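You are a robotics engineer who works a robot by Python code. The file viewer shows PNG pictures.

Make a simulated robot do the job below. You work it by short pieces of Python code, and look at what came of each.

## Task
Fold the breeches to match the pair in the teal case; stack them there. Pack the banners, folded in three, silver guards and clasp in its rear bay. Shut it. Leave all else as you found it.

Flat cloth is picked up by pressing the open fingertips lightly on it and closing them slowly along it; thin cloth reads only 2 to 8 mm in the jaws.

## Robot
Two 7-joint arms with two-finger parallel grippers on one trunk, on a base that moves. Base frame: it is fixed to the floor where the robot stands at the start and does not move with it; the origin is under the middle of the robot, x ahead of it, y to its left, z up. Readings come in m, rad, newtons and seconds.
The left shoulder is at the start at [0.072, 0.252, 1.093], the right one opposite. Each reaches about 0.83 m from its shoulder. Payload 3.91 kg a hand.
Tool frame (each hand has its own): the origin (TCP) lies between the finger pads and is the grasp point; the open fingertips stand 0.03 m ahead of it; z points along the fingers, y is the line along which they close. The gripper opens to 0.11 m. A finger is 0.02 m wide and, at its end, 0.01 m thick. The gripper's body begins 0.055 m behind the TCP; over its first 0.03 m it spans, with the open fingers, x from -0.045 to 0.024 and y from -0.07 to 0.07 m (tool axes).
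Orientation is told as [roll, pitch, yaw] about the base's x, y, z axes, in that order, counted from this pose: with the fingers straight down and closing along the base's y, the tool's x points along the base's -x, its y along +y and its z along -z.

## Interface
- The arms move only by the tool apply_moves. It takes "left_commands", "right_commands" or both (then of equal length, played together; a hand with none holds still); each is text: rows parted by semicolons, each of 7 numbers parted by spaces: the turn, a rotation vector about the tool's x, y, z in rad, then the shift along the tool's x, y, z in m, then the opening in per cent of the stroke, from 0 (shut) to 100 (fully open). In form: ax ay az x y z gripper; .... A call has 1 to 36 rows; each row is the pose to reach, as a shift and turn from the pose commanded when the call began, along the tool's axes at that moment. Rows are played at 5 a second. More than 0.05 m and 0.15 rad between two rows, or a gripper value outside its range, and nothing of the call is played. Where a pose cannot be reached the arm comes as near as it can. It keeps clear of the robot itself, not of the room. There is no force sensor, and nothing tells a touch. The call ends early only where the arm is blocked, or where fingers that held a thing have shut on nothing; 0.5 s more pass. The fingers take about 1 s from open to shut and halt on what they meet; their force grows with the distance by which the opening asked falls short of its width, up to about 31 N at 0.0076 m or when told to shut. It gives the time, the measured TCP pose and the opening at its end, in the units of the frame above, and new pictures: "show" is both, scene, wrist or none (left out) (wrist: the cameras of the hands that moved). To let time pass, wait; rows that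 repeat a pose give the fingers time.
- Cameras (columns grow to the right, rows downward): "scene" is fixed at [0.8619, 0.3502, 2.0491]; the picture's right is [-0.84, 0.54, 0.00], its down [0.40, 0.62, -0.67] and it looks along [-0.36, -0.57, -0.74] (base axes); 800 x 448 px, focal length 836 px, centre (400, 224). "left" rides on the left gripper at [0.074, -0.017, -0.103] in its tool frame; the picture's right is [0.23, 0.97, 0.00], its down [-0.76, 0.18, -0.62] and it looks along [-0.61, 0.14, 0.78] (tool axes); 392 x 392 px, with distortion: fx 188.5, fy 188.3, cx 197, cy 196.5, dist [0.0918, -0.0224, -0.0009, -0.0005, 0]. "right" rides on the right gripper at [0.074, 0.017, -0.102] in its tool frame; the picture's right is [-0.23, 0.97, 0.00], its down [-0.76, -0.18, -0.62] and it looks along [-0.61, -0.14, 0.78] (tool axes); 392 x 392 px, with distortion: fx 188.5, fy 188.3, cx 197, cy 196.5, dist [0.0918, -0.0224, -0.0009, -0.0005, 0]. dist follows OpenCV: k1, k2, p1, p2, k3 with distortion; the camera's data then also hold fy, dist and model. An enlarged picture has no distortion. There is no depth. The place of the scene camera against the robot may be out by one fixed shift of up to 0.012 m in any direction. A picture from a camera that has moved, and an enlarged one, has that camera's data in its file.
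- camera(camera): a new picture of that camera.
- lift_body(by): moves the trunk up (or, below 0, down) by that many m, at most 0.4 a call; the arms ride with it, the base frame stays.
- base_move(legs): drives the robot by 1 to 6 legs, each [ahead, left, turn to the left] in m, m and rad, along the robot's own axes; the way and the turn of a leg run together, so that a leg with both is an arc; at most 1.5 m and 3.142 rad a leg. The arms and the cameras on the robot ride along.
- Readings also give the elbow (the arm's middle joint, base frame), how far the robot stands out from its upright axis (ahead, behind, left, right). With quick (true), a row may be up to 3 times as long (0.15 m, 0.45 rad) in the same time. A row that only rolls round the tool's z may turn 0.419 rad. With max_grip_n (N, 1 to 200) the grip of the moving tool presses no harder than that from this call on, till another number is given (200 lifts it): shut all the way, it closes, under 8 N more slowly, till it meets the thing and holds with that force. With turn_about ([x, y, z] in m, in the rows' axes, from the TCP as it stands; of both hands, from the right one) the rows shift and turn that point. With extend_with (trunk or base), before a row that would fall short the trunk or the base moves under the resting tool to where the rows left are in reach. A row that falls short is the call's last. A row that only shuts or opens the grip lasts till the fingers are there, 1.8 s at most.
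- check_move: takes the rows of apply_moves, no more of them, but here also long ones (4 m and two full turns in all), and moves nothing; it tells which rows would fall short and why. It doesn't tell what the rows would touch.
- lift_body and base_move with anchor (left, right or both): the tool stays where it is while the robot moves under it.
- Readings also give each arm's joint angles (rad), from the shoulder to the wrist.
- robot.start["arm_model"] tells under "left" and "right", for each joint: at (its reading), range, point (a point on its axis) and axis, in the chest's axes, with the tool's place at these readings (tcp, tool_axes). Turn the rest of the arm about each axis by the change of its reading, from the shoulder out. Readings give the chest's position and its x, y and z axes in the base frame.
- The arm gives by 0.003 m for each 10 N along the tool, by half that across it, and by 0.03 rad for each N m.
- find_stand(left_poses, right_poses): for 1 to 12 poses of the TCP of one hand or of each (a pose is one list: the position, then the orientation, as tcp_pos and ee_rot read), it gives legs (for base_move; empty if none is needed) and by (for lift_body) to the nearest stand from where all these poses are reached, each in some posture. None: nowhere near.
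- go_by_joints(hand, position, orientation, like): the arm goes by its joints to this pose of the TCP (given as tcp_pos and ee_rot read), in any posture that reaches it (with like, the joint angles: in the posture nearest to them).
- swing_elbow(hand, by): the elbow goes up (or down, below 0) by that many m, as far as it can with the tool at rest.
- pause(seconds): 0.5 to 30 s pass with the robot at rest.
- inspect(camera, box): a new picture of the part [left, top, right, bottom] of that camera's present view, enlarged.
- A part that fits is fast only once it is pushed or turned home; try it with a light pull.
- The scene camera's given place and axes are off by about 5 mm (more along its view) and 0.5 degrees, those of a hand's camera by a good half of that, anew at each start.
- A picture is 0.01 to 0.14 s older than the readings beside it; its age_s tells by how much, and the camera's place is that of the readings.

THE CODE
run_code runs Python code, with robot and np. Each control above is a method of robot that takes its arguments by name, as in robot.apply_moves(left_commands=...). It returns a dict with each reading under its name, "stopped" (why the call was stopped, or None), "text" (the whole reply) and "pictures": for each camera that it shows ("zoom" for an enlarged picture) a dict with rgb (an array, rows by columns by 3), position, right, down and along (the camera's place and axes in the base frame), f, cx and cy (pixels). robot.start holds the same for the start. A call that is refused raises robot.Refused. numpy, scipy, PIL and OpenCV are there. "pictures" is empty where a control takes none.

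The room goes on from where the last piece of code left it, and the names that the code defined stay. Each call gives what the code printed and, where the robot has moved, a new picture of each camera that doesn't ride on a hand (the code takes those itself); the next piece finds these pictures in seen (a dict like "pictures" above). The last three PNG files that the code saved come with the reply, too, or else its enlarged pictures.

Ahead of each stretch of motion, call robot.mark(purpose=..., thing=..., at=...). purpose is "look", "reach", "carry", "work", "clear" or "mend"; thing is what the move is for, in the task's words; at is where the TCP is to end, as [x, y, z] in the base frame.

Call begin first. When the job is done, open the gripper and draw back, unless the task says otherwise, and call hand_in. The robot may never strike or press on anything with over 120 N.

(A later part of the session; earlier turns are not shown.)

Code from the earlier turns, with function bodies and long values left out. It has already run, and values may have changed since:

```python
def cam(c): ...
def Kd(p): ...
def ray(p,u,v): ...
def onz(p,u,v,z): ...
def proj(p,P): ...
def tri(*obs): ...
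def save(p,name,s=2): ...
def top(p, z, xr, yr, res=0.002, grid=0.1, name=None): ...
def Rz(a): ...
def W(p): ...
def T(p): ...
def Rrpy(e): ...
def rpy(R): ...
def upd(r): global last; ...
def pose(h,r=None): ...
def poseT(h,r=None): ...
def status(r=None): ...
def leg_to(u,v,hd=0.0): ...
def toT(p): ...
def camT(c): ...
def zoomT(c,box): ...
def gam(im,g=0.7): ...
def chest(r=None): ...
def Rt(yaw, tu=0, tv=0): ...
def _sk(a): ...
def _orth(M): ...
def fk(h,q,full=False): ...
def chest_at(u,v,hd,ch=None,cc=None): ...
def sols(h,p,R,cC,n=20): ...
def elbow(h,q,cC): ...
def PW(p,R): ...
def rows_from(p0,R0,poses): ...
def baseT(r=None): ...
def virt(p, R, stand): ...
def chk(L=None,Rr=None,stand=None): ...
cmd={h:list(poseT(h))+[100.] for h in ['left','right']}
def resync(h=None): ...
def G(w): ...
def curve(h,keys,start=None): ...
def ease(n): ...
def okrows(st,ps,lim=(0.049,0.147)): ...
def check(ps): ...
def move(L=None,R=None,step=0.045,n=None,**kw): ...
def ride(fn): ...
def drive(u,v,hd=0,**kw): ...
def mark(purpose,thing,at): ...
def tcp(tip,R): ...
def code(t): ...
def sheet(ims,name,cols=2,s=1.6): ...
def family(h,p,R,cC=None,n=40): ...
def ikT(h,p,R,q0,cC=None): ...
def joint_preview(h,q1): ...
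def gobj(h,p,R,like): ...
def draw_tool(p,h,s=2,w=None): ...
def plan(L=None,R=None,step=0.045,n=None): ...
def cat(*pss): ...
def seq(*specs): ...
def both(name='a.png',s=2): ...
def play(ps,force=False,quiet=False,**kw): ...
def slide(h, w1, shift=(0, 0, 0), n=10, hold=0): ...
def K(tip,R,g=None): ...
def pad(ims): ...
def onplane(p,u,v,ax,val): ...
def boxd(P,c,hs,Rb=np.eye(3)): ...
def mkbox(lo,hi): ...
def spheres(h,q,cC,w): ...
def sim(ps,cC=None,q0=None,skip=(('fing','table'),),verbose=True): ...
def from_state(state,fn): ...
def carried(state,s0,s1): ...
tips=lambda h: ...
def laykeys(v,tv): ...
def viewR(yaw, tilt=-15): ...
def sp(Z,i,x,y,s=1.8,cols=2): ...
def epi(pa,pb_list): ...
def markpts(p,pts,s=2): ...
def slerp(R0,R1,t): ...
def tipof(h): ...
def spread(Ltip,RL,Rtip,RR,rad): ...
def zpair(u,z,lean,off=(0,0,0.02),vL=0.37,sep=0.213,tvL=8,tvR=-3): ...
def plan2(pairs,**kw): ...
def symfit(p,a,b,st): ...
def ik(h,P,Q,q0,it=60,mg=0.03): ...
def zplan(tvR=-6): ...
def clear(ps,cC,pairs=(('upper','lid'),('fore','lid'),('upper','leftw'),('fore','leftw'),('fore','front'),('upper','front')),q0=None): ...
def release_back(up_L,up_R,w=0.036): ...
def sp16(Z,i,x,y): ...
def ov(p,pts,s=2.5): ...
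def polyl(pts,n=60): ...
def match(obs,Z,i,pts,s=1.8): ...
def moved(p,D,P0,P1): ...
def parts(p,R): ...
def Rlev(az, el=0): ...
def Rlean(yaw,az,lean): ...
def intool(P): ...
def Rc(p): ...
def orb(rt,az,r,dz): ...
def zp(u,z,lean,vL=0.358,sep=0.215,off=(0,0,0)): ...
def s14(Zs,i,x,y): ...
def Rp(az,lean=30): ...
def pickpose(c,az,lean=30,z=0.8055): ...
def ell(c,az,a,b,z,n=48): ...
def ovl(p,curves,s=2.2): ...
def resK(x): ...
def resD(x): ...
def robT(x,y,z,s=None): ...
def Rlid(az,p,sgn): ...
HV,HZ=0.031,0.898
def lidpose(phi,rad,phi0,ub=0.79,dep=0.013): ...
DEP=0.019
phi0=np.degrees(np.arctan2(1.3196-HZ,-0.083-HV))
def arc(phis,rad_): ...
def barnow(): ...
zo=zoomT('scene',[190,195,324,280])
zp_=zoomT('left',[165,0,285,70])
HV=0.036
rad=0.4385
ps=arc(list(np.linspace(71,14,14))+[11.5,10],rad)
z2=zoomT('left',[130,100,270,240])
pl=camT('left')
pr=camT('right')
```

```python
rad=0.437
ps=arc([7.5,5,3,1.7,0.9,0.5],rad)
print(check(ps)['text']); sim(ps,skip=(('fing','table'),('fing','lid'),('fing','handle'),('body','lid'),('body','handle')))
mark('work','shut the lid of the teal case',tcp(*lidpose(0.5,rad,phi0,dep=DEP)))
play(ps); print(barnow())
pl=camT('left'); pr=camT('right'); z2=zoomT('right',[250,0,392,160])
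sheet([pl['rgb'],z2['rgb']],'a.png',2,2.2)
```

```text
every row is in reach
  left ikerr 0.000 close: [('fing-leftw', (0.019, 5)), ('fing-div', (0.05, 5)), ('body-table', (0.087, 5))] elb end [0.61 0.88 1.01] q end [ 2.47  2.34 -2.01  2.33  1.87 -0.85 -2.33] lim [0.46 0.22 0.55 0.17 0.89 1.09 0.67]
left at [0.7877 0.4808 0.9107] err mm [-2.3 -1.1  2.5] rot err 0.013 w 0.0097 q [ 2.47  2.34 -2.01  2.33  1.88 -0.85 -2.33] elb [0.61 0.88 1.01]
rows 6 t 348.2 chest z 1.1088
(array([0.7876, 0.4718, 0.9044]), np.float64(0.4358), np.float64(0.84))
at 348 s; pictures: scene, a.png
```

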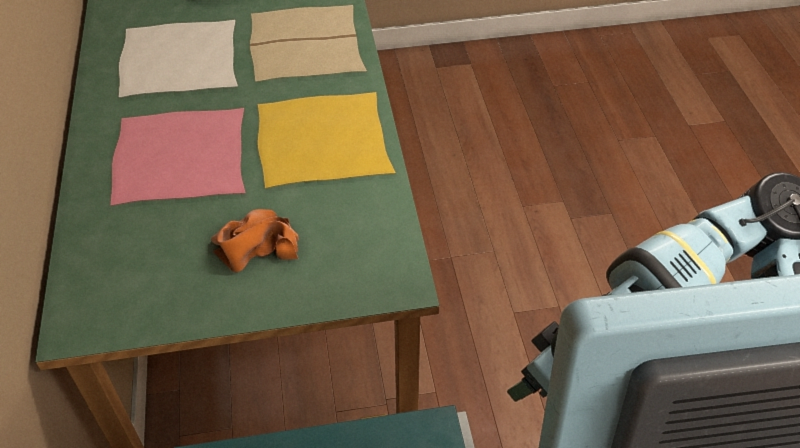

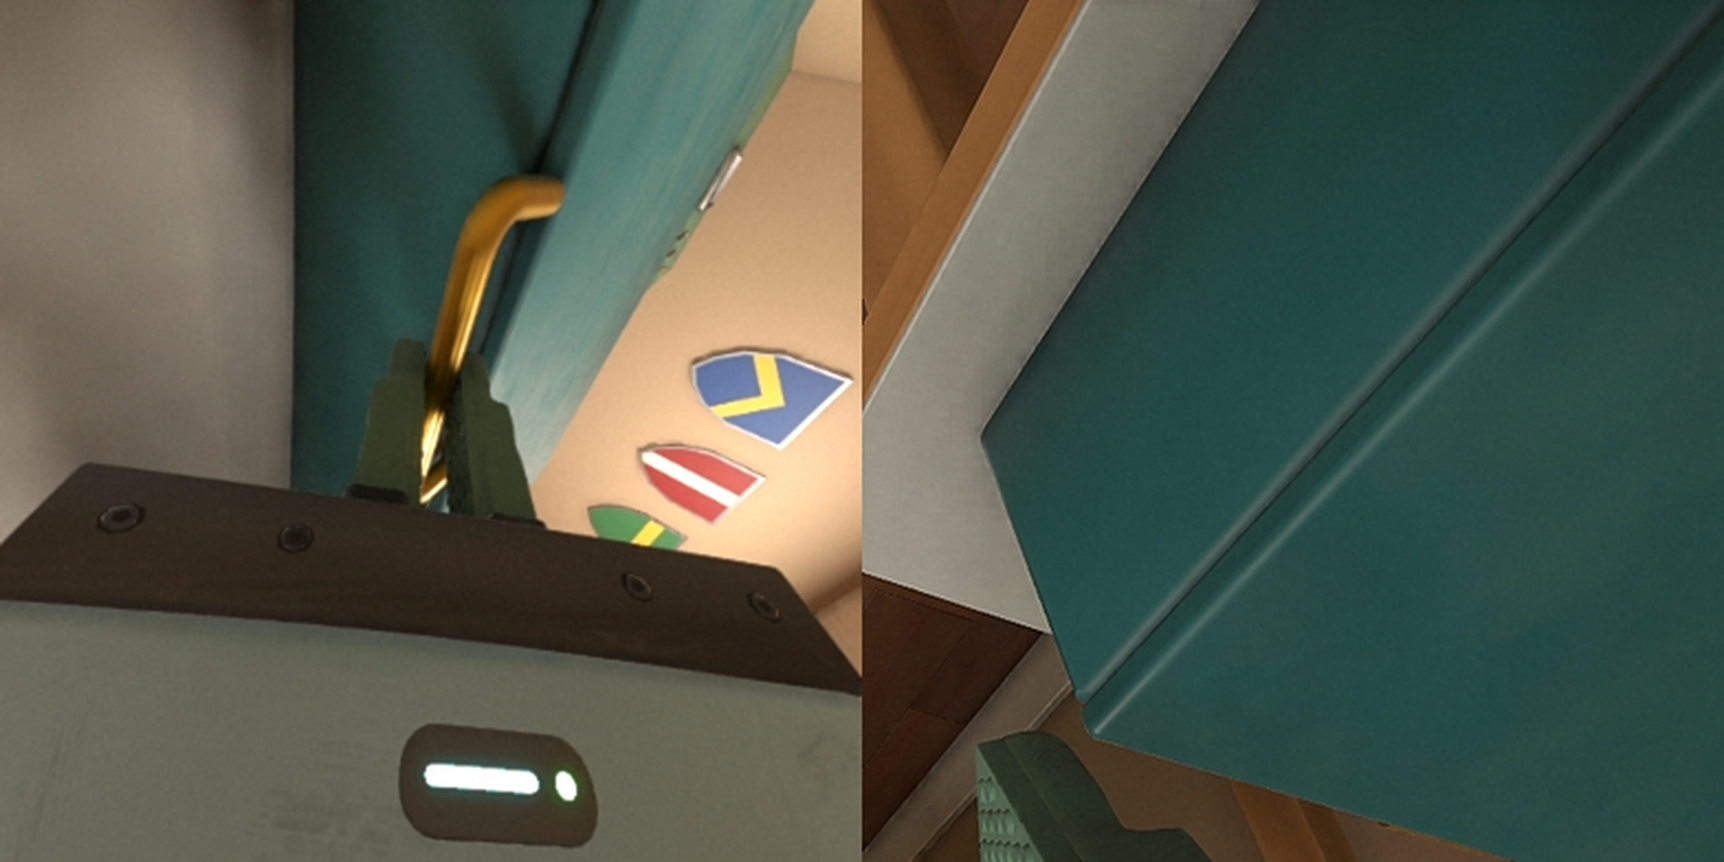

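```python
z1=zoomT('left',[220,0,300,80]); z2=zoomT('right',[330,0,392,62])
sheet([z1['rgb'],z2['rgb']],'a.png',2,2.2)
```

```text
at 348 s; pictures: a.png
```

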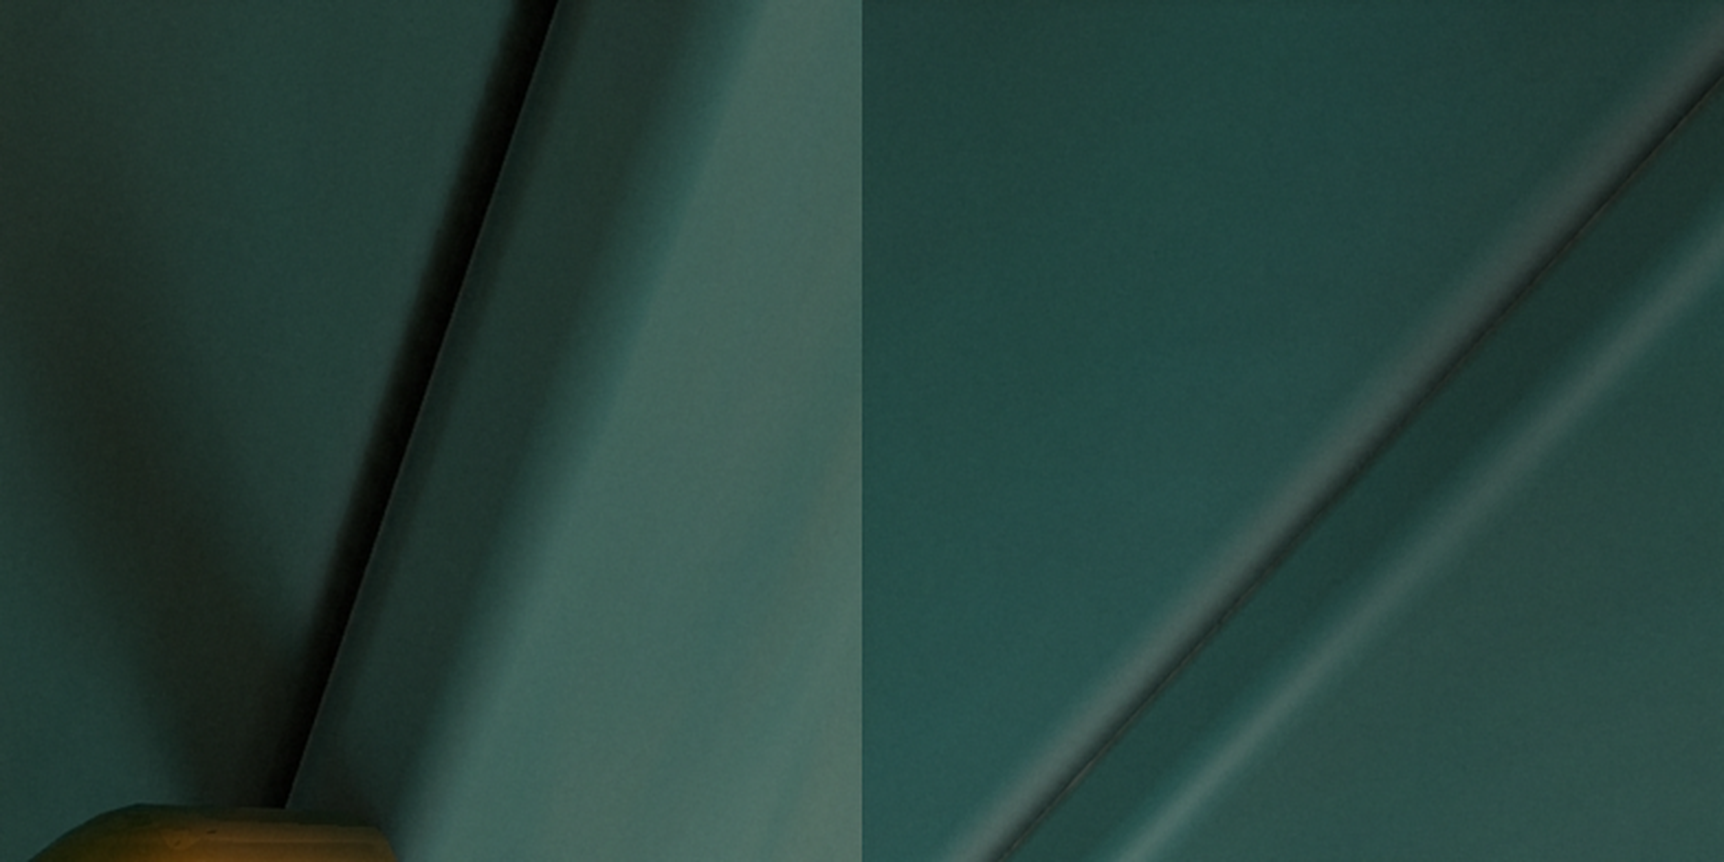

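```python
t_=tipof('left')+np.array([0,0,0.002]); R_=cmd['left'][1].copy()
s1=dict(L=[K(t_,R_,G(0.024))],n=2)
Re=Rlid(-85,36,1); te=np.array([0.85,0.59,0.99])
s2=dict(L=[K(t_-R_[:,2]*0.04,R_,G(0.024))],n=2)
s3=dict(L=[K(t_-R_[:,2]*0.075+np.array([0.015,0,0]),R_,G(0.04)),K(te,Re,G(0.09))],step=0.035)
ps=seq(s1,s2,s3)
print(len(ps['left']),check(ps)['text']); sim(ps,skip=(('fing','table'),('fing','lid'),('fing','handle'),('body','lid'),('body','handle')))
mark('clear','lid of the teal case',tcp(te,Re))
play(ps)
status()
pl=camT('left'); pr=camT('right')
sheet([pl['rgb'],pr['rgb']],'a.png',2,2.2)
```

```text
9 every row is in reach
  left ikerr 0.000 close: [('fing-leftw', (0.012, 1)), ('fing-div', (0.05, 0)), ('body-table', (0.088, 0))] elb end [0.57 0.9  1.02] q end [ 2.42  2.43 -1.55  2.04  2.18 -1.29 -2.47] lim [0.5  0.12 0.56 0.19 0.68 0.71 0.53]
left at [0.8485 0.613  1.0052] err mm [ 0.7 -1.2 -2.4] rot err 0.008 w 0.0905 q [ 2.42  2.44 -1.56  2.04  2.19 -1.28 -2.48] elb [0.57 0.9  1.02]
rows 9 t 350.5 chest z 1.109
left T [0.8485 0.613  1.0052] rpy [  54.3    0.  -175.3] w 0.0905 q [ 2.42  2.44 -1.56  2.04  2.19 -1.28 -2.48] elb [0.573 0.898 1.024]
right T [0.3557 0.0599 1.0122] rpy [  0.2 -22.  -56.7] w 0.0811 q [ 2.52  0.76 -1.7   2.3  -1.62  1.47 -1.59] elb [ 0.037 -0.012  1.204]
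t 350.5 base T [0.2483 0.4986] hd -56.41 chest [0.2763 0.4572 1.109 ] trunk [-0.363, 0.151] out [0.45, 0.3, 0.7, 0.52]
at 351 s; pictures: scene, a.png
```

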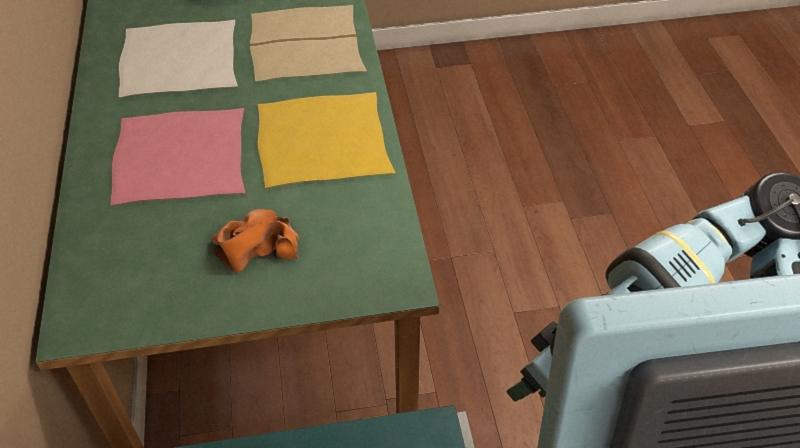

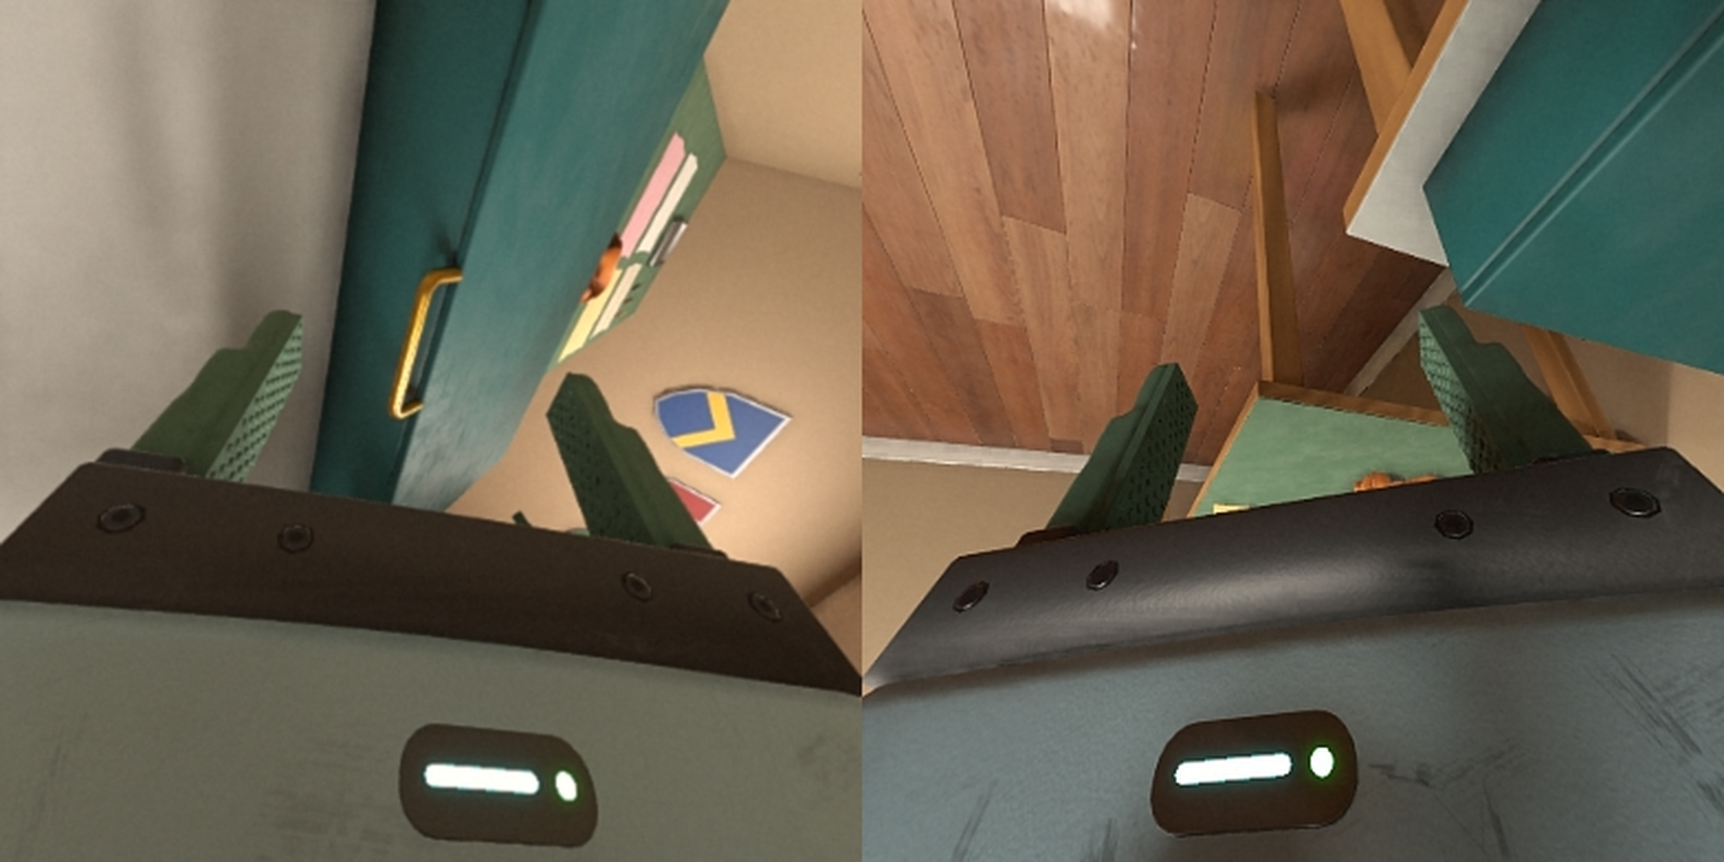

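```python
z1=zoomT('left',[270,85,335,150]); z2=zoomT('left',[195,0,275,80])
sheet([np.ascontiguousarray(np.rot90(z1['rgb'])),z2['rgb']],'a.png',2,2.2)
z3=zoomT('scene',[130,0,330,40]); save(z3['rgb'],'b.png')
```

```text
at 351 s; pictures: a.png, b.png
```

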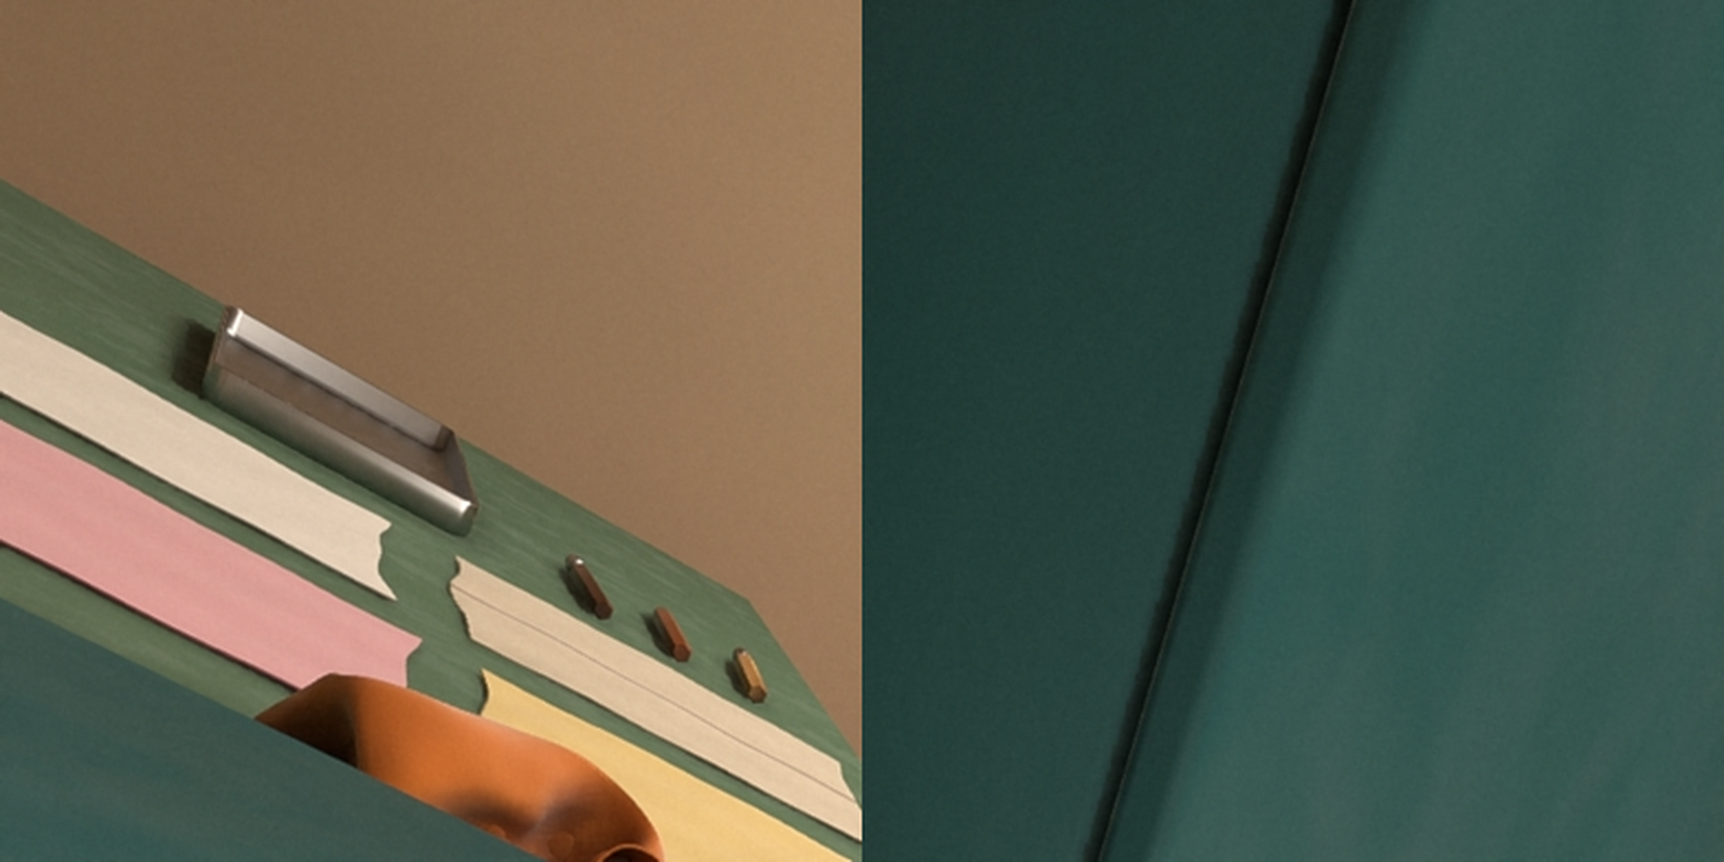

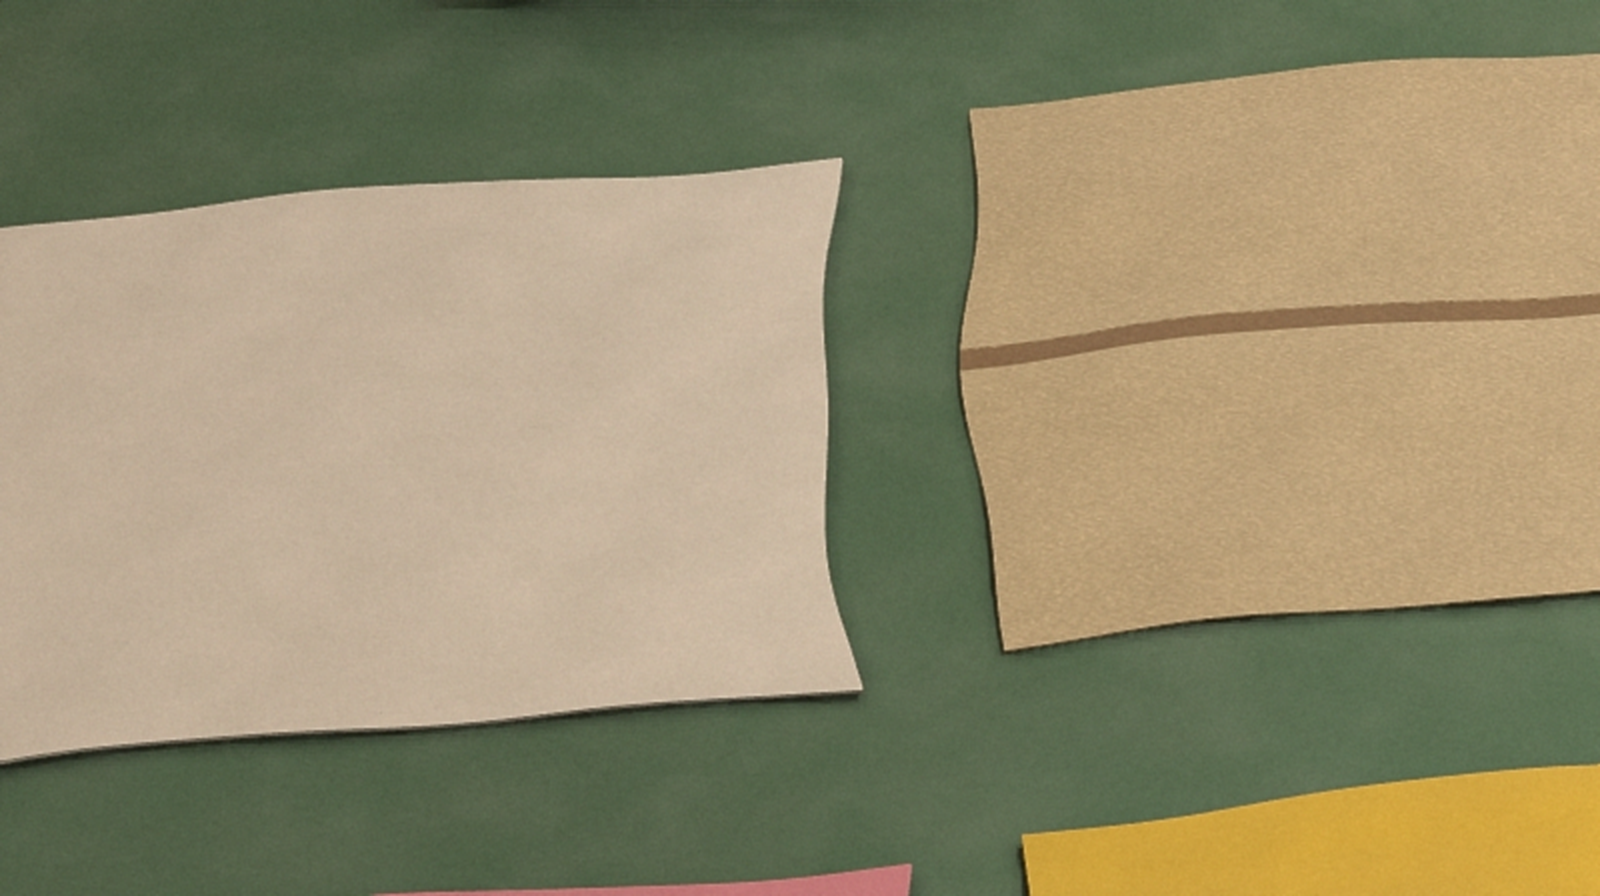

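Request:
hand_in()

```text
Handed in.
```

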